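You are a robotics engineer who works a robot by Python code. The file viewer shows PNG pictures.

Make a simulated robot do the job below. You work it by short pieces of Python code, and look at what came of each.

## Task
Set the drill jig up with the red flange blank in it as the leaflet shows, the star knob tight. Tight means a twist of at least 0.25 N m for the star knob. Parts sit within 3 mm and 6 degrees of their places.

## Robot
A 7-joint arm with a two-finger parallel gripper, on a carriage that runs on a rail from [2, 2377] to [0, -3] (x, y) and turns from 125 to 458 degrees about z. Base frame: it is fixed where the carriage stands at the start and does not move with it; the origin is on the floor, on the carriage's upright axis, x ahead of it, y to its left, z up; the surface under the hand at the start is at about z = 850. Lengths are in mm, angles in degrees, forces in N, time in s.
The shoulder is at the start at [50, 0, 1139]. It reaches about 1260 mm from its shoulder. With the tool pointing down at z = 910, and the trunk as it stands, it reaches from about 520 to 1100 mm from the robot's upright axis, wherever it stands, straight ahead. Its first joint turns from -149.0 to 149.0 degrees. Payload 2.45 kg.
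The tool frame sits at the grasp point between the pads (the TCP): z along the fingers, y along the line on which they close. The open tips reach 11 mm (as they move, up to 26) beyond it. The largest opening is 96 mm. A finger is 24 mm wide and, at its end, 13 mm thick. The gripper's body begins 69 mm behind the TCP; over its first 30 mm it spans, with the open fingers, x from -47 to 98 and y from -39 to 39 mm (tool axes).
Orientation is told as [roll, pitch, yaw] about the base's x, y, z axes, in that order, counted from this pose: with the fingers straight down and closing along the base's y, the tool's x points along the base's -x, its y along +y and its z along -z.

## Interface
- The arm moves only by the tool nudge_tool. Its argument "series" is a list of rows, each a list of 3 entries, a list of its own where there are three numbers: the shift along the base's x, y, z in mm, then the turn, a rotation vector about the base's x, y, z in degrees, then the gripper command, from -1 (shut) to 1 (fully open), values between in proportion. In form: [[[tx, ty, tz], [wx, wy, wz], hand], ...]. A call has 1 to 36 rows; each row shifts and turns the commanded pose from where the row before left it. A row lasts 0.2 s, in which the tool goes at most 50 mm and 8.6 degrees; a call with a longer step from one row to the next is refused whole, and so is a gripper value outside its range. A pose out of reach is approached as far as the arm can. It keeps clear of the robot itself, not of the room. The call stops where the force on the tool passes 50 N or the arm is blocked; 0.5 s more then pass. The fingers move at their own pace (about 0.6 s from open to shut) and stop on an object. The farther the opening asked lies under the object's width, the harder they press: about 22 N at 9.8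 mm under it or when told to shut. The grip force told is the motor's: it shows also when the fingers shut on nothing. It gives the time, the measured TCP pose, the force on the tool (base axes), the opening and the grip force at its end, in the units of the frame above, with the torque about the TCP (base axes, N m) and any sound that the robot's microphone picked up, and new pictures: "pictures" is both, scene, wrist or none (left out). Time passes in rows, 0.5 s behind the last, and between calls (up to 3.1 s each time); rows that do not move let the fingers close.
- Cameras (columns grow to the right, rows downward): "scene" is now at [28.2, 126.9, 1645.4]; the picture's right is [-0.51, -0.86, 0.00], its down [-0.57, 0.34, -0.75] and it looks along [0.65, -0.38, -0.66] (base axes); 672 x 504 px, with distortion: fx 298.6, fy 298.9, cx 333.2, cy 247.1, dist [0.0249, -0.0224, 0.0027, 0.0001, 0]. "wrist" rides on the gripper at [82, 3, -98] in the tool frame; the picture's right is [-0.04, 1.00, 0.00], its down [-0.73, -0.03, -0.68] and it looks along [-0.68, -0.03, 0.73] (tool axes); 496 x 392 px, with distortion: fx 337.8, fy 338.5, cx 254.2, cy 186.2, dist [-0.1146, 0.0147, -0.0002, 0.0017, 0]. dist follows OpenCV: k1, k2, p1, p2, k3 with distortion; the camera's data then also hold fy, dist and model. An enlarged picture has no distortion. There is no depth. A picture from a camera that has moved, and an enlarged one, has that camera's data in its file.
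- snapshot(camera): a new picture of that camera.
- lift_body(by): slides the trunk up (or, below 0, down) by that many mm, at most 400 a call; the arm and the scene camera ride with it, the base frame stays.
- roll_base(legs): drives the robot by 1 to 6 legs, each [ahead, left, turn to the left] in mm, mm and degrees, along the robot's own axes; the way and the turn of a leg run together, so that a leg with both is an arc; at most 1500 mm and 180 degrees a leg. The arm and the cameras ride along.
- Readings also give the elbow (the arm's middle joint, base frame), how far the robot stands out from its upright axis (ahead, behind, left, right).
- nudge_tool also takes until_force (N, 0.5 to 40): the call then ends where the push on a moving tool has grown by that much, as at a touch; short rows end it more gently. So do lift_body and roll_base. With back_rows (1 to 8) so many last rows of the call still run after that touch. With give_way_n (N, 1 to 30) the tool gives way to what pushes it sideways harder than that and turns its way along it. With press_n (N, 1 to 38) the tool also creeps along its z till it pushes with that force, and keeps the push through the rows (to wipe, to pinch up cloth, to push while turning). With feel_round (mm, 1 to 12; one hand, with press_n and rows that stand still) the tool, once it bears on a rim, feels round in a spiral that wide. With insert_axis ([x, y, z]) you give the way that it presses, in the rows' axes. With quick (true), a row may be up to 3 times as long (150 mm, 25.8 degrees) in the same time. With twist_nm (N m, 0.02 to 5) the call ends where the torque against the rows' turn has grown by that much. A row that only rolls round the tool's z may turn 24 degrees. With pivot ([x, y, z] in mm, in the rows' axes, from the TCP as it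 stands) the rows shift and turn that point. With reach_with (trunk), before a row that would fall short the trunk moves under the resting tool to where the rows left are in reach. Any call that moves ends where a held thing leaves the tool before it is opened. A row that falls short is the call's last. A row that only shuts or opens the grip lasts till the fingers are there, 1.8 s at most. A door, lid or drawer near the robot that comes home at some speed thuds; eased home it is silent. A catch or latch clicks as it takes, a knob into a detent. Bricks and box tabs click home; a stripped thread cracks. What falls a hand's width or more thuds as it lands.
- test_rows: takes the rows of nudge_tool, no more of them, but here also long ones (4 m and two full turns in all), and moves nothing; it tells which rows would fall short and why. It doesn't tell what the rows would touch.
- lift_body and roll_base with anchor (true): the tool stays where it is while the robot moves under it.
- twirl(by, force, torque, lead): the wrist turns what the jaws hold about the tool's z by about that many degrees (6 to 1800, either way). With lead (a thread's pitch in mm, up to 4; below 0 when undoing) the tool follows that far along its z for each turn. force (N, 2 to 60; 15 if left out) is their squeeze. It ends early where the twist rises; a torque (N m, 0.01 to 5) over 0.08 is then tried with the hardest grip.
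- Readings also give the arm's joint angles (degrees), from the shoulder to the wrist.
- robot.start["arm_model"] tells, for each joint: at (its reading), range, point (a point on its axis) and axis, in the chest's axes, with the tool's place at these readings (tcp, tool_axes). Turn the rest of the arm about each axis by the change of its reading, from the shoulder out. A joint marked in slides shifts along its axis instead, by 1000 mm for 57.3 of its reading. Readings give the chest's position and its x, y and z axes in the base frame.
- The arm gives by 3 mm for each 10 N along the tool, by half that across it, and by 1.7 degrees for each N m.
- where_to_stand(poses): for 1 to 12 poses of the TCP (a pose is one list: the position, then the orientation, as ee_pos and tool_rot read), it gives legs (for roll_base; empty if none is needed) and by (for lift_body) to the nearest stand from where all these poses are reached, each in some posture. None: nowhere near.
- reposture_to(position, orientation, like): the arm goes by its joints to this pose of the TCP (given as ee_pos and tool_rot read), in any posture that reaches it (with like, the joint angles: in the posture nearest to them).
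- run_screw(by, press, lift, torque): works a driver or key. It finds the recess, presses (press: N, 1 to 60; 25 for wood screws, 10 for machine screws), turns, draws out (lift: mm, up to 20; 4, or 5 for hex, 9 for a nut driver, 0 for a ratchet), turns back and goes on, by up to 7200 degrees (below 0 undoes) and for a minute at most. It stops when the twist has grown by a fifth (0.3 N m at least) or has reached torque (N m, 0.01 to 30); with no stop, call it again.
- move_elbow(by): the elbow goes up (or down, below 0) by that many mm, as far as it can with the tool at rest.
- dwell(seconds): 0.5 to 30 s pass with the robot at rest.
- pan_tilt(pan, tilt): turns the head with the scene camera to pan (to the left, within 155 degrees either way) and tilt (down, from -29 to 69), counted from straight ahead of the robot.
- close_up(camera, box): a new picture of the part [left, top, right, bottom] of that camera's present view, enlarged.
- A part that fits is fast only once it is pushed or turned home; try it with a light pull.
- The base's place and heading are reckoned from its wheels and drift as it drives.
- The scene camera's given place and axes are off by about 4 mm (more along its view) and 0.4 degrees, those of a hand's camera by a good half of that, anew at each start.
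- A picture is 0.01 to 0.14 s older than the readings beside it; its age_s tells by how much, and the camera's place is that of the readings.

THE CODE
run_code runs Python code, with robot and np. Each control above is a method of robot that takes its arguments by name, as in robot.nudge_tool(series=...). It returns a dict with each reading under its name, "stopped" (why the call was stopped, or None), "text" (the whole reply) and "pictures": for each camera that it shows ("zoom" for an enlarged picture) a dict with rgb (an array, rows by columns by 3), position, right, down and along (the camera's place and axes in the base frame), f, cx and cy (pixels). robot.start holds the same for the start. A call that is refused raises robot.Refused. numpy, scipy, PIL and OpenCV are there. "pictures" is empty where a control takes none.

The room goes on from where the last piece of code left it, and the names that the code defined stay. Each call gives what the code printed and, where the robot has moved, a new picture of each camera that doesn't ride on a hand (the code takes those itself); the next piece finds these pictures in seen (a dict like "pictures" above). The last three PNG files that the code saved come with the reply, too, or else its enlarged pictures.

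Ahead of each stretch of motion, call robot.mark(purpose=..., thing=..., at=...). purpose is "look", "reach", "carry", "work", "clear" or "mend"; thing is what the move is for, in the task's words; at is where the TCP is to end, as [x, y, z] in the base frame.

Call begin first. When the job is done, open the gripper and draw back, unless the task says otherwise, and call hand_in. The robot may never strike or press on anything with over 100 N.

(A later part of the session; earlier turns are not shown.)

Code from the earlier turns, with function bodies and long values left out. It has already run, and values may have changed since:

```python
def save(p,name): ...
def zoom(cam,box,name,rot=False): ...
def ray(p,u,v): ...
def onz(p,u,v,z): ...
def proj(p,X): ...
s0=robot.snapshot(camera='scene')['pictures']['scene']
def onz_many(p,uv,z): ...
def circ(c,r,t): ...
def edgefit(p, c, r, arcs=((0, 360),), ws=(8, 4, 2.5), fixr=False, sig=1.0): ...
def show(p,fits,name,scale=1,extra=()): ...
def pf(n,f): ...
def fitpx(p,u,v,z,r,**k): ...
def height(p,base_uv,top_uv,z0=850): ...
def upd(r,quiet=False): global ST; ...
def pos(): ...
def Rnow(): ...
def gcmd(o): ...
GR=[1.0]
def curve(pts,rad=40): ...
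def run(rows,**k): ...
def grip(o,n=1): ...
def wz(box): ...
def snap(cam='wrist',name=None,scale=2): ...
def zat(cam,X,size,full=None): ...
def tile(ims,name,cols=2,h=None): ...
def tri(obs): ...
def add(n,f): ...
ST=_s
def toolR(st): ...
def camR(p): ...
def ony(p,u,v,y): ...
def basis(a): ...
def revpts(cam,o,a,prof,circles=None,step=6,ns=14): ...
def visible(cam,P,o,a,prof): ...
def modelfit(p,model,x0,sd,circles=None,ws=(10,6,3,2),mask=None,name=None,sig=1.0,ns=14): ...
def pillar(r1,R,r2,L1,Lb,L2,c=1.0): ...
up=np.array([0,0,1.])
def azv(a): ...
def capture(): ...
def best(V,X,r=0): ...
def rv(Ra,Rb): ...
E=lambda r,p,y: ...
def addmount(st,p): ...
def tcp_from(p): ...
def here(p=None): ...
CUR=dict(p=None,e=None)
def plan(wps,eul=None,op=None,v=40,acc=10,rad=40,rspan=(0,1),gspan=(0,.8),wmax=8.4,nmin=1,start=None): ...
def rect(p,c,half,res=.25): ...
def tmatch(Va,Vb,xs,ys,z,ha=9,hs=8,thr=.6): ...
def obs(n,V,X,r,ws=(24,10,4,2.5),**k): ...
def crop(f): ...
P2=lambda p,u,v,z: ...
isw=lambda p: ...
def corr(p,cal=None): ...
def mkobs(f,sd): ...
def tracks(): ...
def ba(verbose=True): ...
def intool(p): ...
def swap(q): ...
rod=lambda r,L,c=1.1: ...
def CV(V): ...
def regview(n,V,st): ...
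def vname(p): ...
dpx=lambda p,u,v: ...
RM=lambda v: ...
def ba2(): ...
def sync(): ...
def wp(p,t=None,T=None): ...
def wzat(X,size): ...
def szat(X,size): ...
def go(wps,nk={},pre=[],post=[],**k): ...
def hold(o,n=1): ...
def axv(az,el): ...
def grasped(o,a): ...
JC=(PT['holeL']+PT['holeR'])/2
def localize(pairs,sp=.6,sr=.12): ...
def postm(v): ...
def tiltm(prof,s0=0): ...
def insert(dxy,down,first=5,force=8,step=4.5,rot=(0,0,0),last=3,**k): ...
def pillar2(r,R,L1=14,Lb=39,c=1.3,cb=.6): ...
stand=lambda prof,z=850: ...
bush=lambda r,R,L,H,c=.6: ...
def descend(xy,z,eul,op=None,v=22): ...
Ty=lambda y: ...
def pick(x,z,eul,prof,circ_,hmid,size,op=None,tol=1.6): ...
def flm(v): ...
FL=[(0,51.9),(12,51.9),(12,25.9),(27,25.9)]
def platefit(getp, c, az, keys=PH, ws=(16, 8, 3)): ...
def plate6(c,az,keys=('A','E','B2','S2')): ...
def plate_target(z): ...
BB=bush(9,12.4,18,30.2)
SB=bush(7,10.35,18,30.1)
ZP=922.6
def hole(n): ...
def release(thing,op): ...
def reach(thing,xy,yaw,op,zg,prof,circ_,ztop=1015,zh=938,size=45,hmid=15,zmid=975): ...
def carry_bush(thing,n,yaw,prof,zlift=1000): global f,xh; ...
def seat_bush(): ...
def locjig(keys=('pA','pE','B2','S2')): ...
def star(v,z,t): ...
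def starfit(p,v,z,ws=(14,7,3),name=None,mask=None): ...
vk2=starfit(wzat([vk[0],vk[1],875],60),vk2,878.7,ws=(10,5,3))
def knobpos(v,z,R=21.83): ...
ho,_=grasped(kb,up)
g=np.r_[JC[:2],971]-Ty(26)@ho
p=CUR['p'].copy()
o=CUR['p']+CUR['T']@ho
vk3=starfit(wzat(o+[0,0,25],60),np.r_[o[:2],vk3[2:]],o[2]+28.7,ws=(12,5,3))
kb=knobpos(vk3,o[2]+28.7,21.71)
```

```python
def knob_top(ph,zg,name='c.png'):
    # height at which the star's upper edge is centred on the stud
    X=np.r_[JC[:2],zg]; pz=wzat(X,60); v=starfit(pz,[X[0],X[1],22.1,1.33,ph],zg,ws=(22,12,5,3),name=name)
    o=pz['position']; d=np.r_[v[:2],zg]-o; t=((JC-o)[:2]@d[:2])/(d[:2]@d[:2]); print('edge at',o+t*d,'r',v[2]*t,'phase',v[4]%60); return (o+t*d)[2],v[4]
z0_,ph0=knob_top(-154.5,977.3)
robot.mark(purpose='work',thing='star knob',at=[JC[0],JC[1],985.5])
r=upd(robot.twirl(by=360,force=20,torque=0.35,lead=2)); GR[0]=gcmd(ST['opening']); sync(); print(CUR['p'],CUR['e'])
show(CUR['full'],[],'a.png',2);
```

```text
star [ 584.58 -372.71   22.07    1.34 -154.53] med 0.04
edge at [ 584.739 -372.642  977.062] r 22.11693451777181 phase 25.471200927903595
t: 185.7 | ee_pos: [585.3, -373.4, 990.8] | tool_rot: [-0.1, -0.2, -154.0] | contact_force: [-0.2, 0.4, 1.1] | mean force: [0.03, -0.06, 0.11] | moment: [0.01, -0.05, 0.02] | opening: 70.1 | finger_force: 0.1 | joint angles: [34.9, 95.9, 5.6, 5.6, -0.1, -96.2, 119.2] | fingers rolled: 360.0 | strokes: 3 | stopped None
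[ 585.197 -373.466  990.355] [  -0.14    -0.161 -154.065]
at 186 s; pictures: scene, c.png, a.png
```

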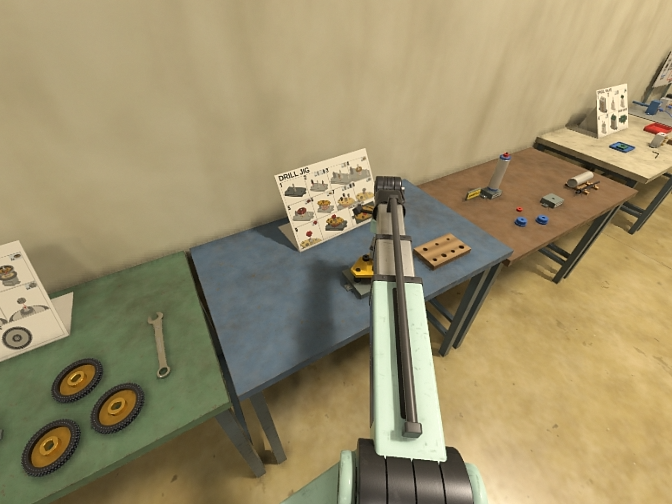

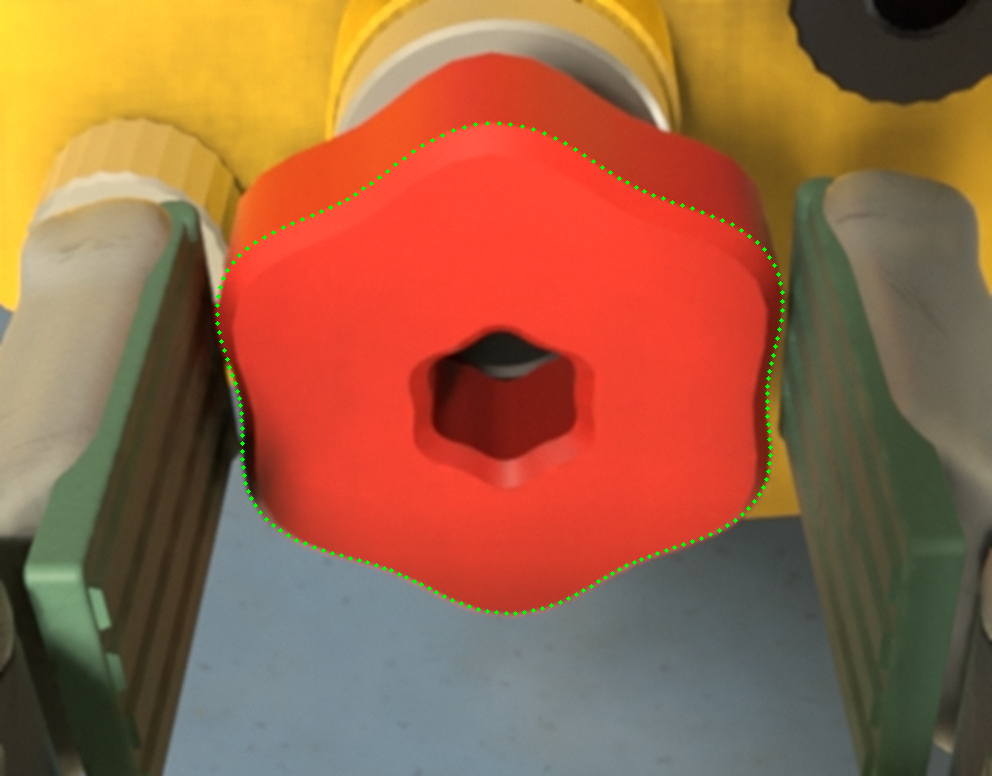

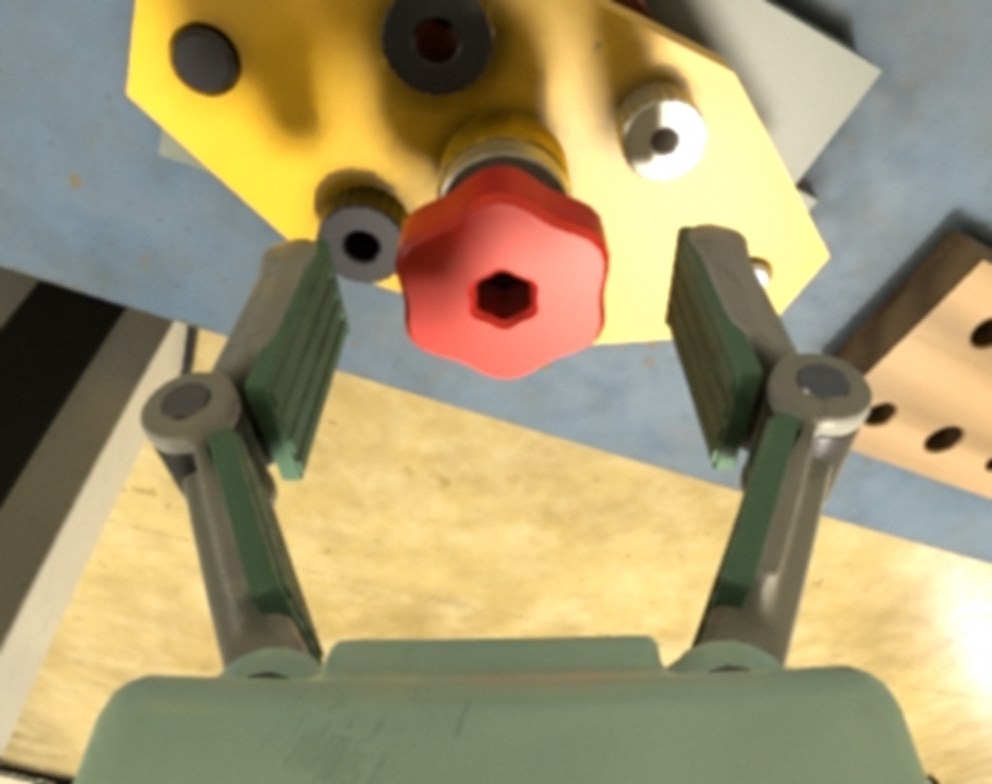

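```python
print(r['text'])
locjig(('pA','B1','B2','S1'))
z1_,ph1=knob_top(ph0,975.4)
```

```text
t: 185.7
ee_pos: [585.3, -373.4, 990.8]
tool_rot: [-0.1, -0.2, -154.0]
contact_force: [-0.2, 0.4, 1.1]
mean force: [0.03, -0.06, 0.11]
moment: [0.01, -0.05, 0.02]
opening: 70.1
finger_force: 0.1
joint angles: [34.9, 95.9, 5.6, 5.6, -0.1, -96.2, 119.2]
elbow: [503.7, -314.7, 1197.2]
trunk travel left (down, up): [-644.0, 66.0]
robot x, y, heading: [-0.0, 0.0, -0.1]
stands out: [688.0, 267.0, 2587.0, 426.0]
chest position: [0.9, -0.8, 1138.1]
chest axes: [[1.0, 0.0, 0.0], [0.0, 1.0, 0.0], [0.0, 0.0, 1.0]]
head pan, tilt: [-30.5, 41.5]
fingers rolled: 360.0
strokes: 3
pA [584.64, -293.02, 925.0] r 7.12 rms 0.08 n 48/90
B1 [614.31, -344.38, 933.9] r 4.87 rms 0.04 n 90/90
B2 [556.45, -344.02, 933.9] r 4.84 rms 0.04 n 90/90
S1 [614.1, -402.74, 933.9] r 3.46 rms 0.06 n 40/90
localized [584.72, -372.74, 989.92] [-0.15, -0.21, -154.09] shift [-0.48, 0.72, -0.44, -0.01, 0.05, -0.02] res [0.52, 0.11, 0.39, 0.22]
star [ 583.28 -373.3    21.24    1.3  -154.13] med 0.05
edge at [ 584.752 -372.671  977.537] r 20.836686695130936 phase 25.86923977170798
at 186 s; pictures: b.png, c.png
```

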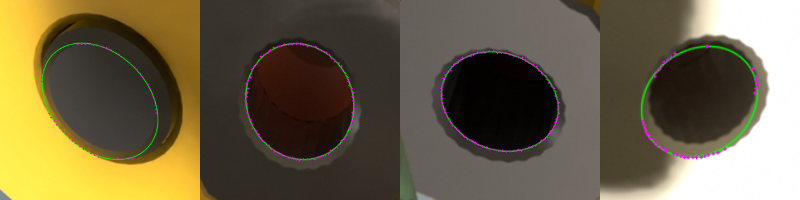

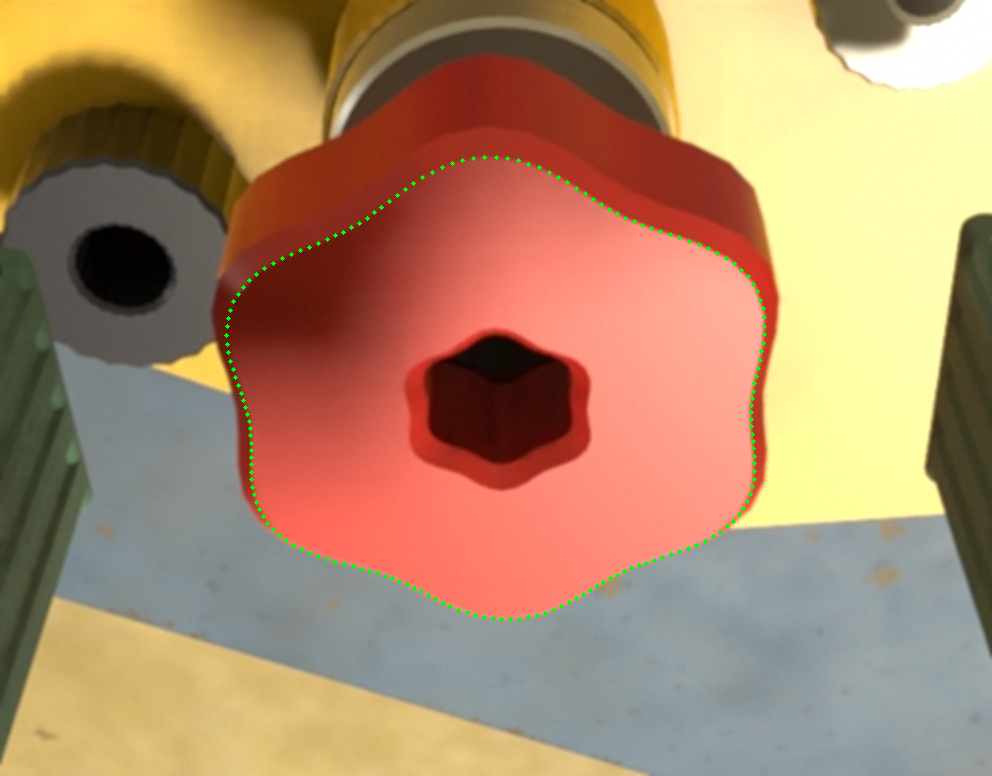

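```python
robot.mark(purpose='work',thing='star knob',at=[JC[0],JC[1],985])
r=upd(robot.twirl(by=1620,force=20,torque=0.35,lead=1.75)); GR[0]=gcmd(ST['opening']); sync(); print(CUR['p'],CUR['e'])
print({k:v for k,v in r.items() if k not in('text','pictures')})
show(CUR['full'],[],'a.png',2);
```

```text
t: 239.5 | ee_pos: [585.1, -372.3, 987.1] | tool_rot: [-0.2, -0.2, -11.6] | contact_force: [0.1, 0.2, -0.4] | mean force: [-0.56, 0.28, -0.07] | moment: [0.0, -0.04, 0.01] | opening: 70.1 | finger_force: 0.1 | joint angles: [34.9, 95.7, 5.6, 5.6, -0.1, -95.4, -23.4] | fingers rolled: 1111.0 | strokes: 9 | stopped: the twist at the wrist rose to the torque asked for | stopped the twist at the wrist rose to the torque asked for
[ 585.051 -372.65   986.844] [ -0.215  -0.185 -11.547]
{'stopped': 'the twist at the wrist rose to the torque asked for', 't': 239.5, 'ee_pos': [585.1, -372.3, 987.1], 'tool_rot': [-0.2, -0.2, -11.6], 'contact_force': [0.1, 0.2, -0.4], 'mean force': [-0.56, 0.28, -0.07], 'moment': [0.0, -0.04, 0.01], 'opening': 70.1, 'finger_force': 0.1, 'joint angles': [34.9, 95.7, 5.6, 5.6, -0.1, -95.4, -23.4], 'elbow': [502.4, -315.9, 1190.7], 'trunk travel left (down, up)': [-644.0, 66.0], 'robot x, y, heading': [-0.0, 0.0, -0.1], 'stands out': [636.0, 267.0, 2587.0, 429.0], 'chest position': [0.9, -0.8, 1138.1], 'chest axes': [[1.0, 0.0, 0.0], [0.0, 1.0, 0.0], [0.0, 0.0, 1.0]], 'head pan, tilt': [-30.5, 41.5], 'fingers rolled': 1111.0, 'strokes': 9}
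at 240 s; pictures: scene, a.png
```

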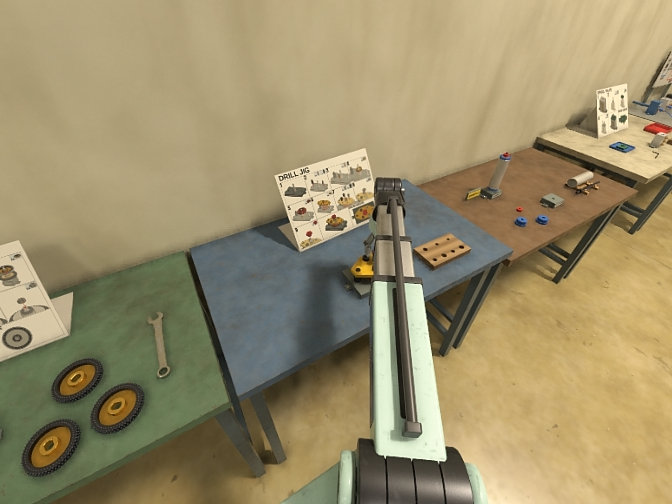

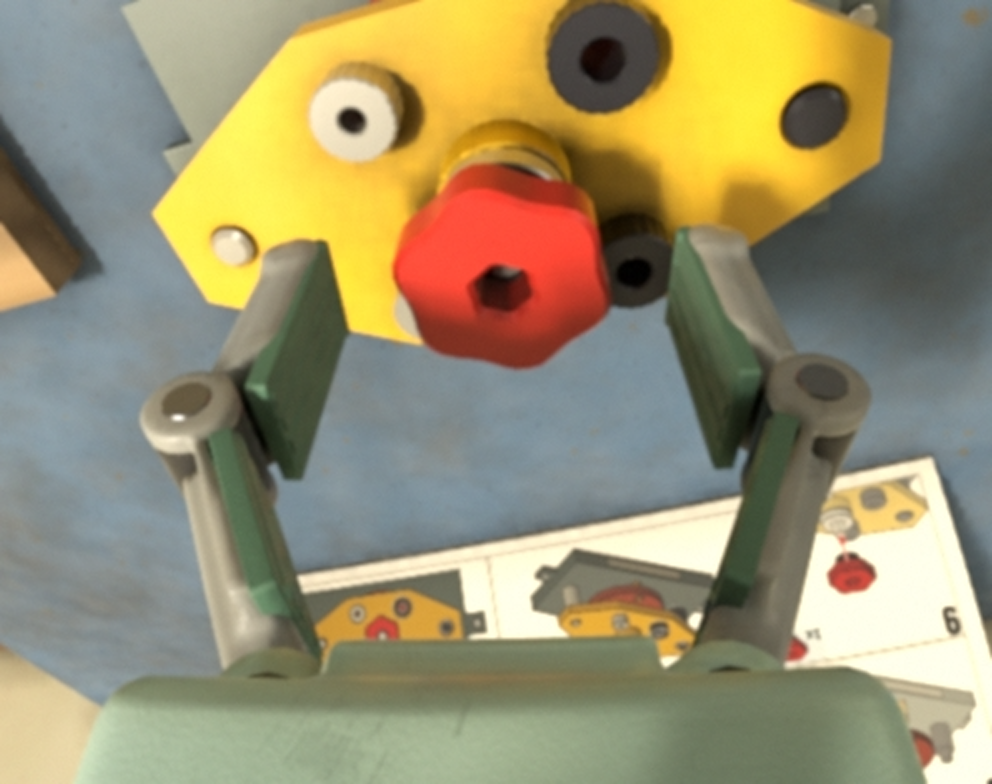

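```python
locjig(('pA','pE','B2','S2'))
l=P2(wp(CUR['full']),522,366,971.2)-np.r_[JC[:2],0]
z2_,ph2=knob_top(np.degrees(np.arctan2(l[1],l[0])),971.2)
```

```text
pA [585.41, -292.42, 925.0] r 6.77 rms 0.07 n 58/90
pE [584.96, -453.23, 925.0] r 4.55 rms 0.05 n 68/90
B2 [555.97, -343.3, 933.9] r 4.85 rms 0.04 n 88/90
S2 [555.59, -401.79, 933.9] r 3.17 rms 0.02 n 90/90
localized [585.07, -372.63, 986.37] [-0.22, -0.15, -11.49] shift [0.02, 0.02, -0.47, -0.0, 0.04, 0.05] res [0.16, 0.15, 0.19, 0.3]
star [ 583.93 -372.46   21.86    1.33    1.39] med 0.04
edge at [ 584.783 -372.683  969.974] r 22.09190418299375 phase 1.3897515106716822
at 240 s; pictures: b.png, c.png
```

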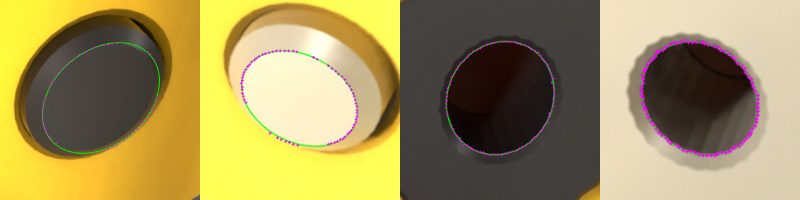

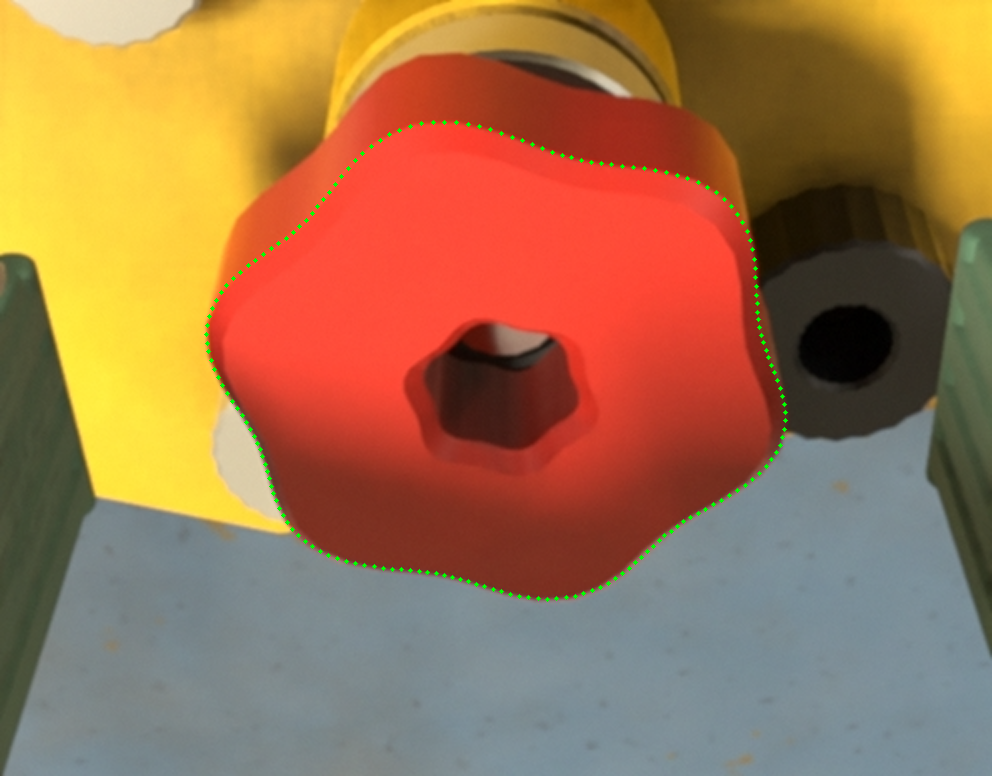

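```python
p=CUR['p'].copy()
robot.mark(purpose='clear',thing='star knob',at=[590,-120,1075])
go([np.r_[p[:2],1070],[590,-120,1075]],eul=CUR['e'][2],op=96,v=40,acc=8,rad=40,gspan=(.2,.7))
zf=szat(np.r_[JC[:2],915],140); show(zf,[],'a.png',2)
x=modelfit(zf,lambda v:(np.array([JC[0],JC[1],v[0]]),up,FL),[882.3],[3],circles=[0,1],ws=(4,2),mask=lambda P,q:(P[:,0]<550)&(P[:,2]<896))
for n,prof in(('B1',BB),('B2',BB),('S2',SB)):
    h=hole(n); print(n,end=' '); modelfit(szat(h,40),lambda v:(np.array([h[0],h[1],v[0]-18]),up,prof),[ZP],[3],circles=[4,5],ws=(5,3,2),mask=lambda P,q:P[:,2]>ZP-.5)
sE=snap('scene'); tile([s0['rgb'],sE['rgb']],'b.png')
```

```text
rows 13
t: 242.6 | ee_pos: [589.9, -120.3, 1075.6] | tool_rot: [0.1, 0.0, -11.4] | contact_force: [1.0, -0.1, -0.2] | moment: [0.0, 0.01, 0.0] | opening: 94.9 | finger_force: 0.1 | joint angles: [12.5, 105.5, 3.3, 3.3, 0.0, -105.5, -1.2] | joints allow a turn about the tool's z of: [170.0, -170.0] | stopped None
  at [589.92, -120.12, 1075.7] [0.08, 0.02, -11.42] err [-0.08, -0.12, 0.7] cam-ee [0.0, 0.4, 0.2]
fit [882.48] med 0.50 px, inl 41/44
B1 fit [922.09] med 0.25 px, inl 111/120
B2 fit [922.12] med 0.71 px, inl 98/119
S2 fit [922.26] med 0.25 px, inl 95/120
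at 243 s; pictures: scene, a.png, b.png
```

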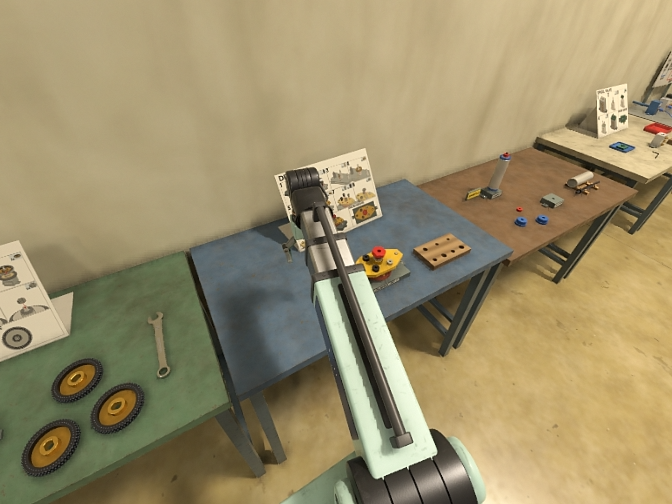

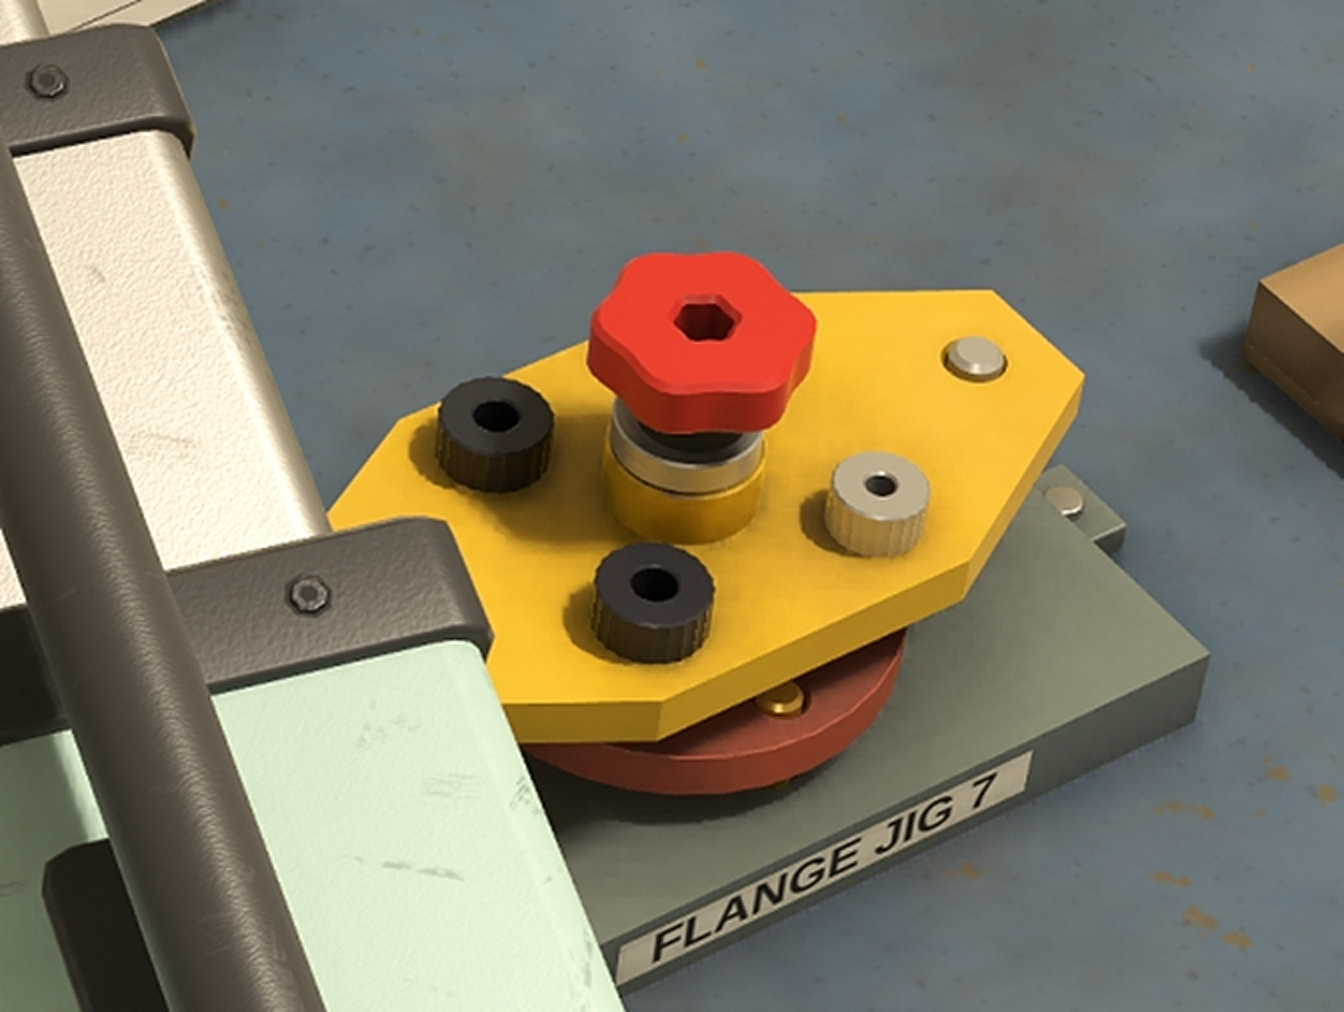

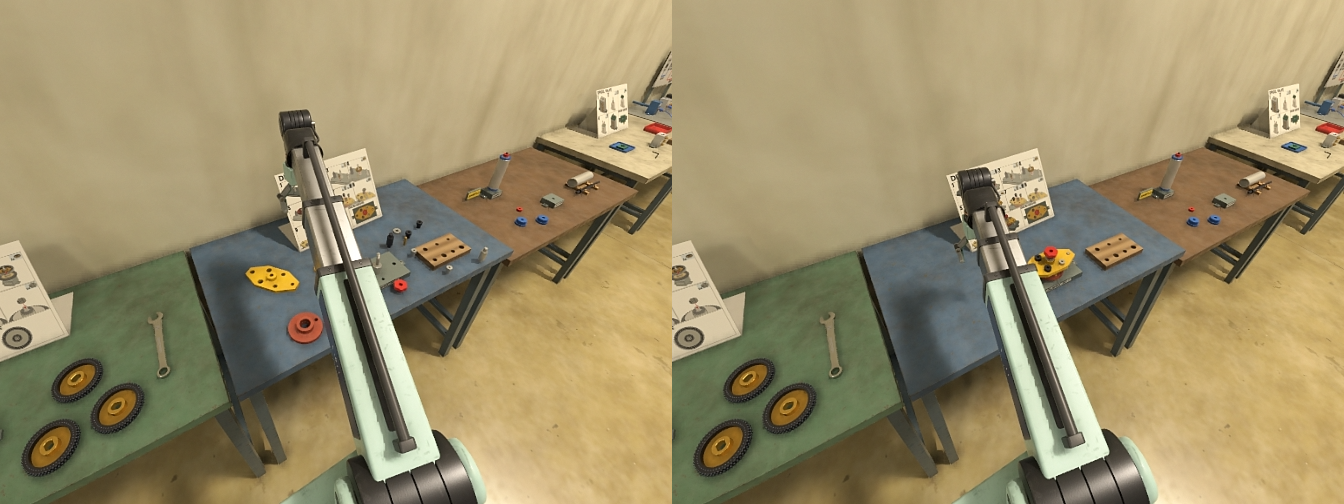

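Request:
hand_in()

```text
Handed in.
```

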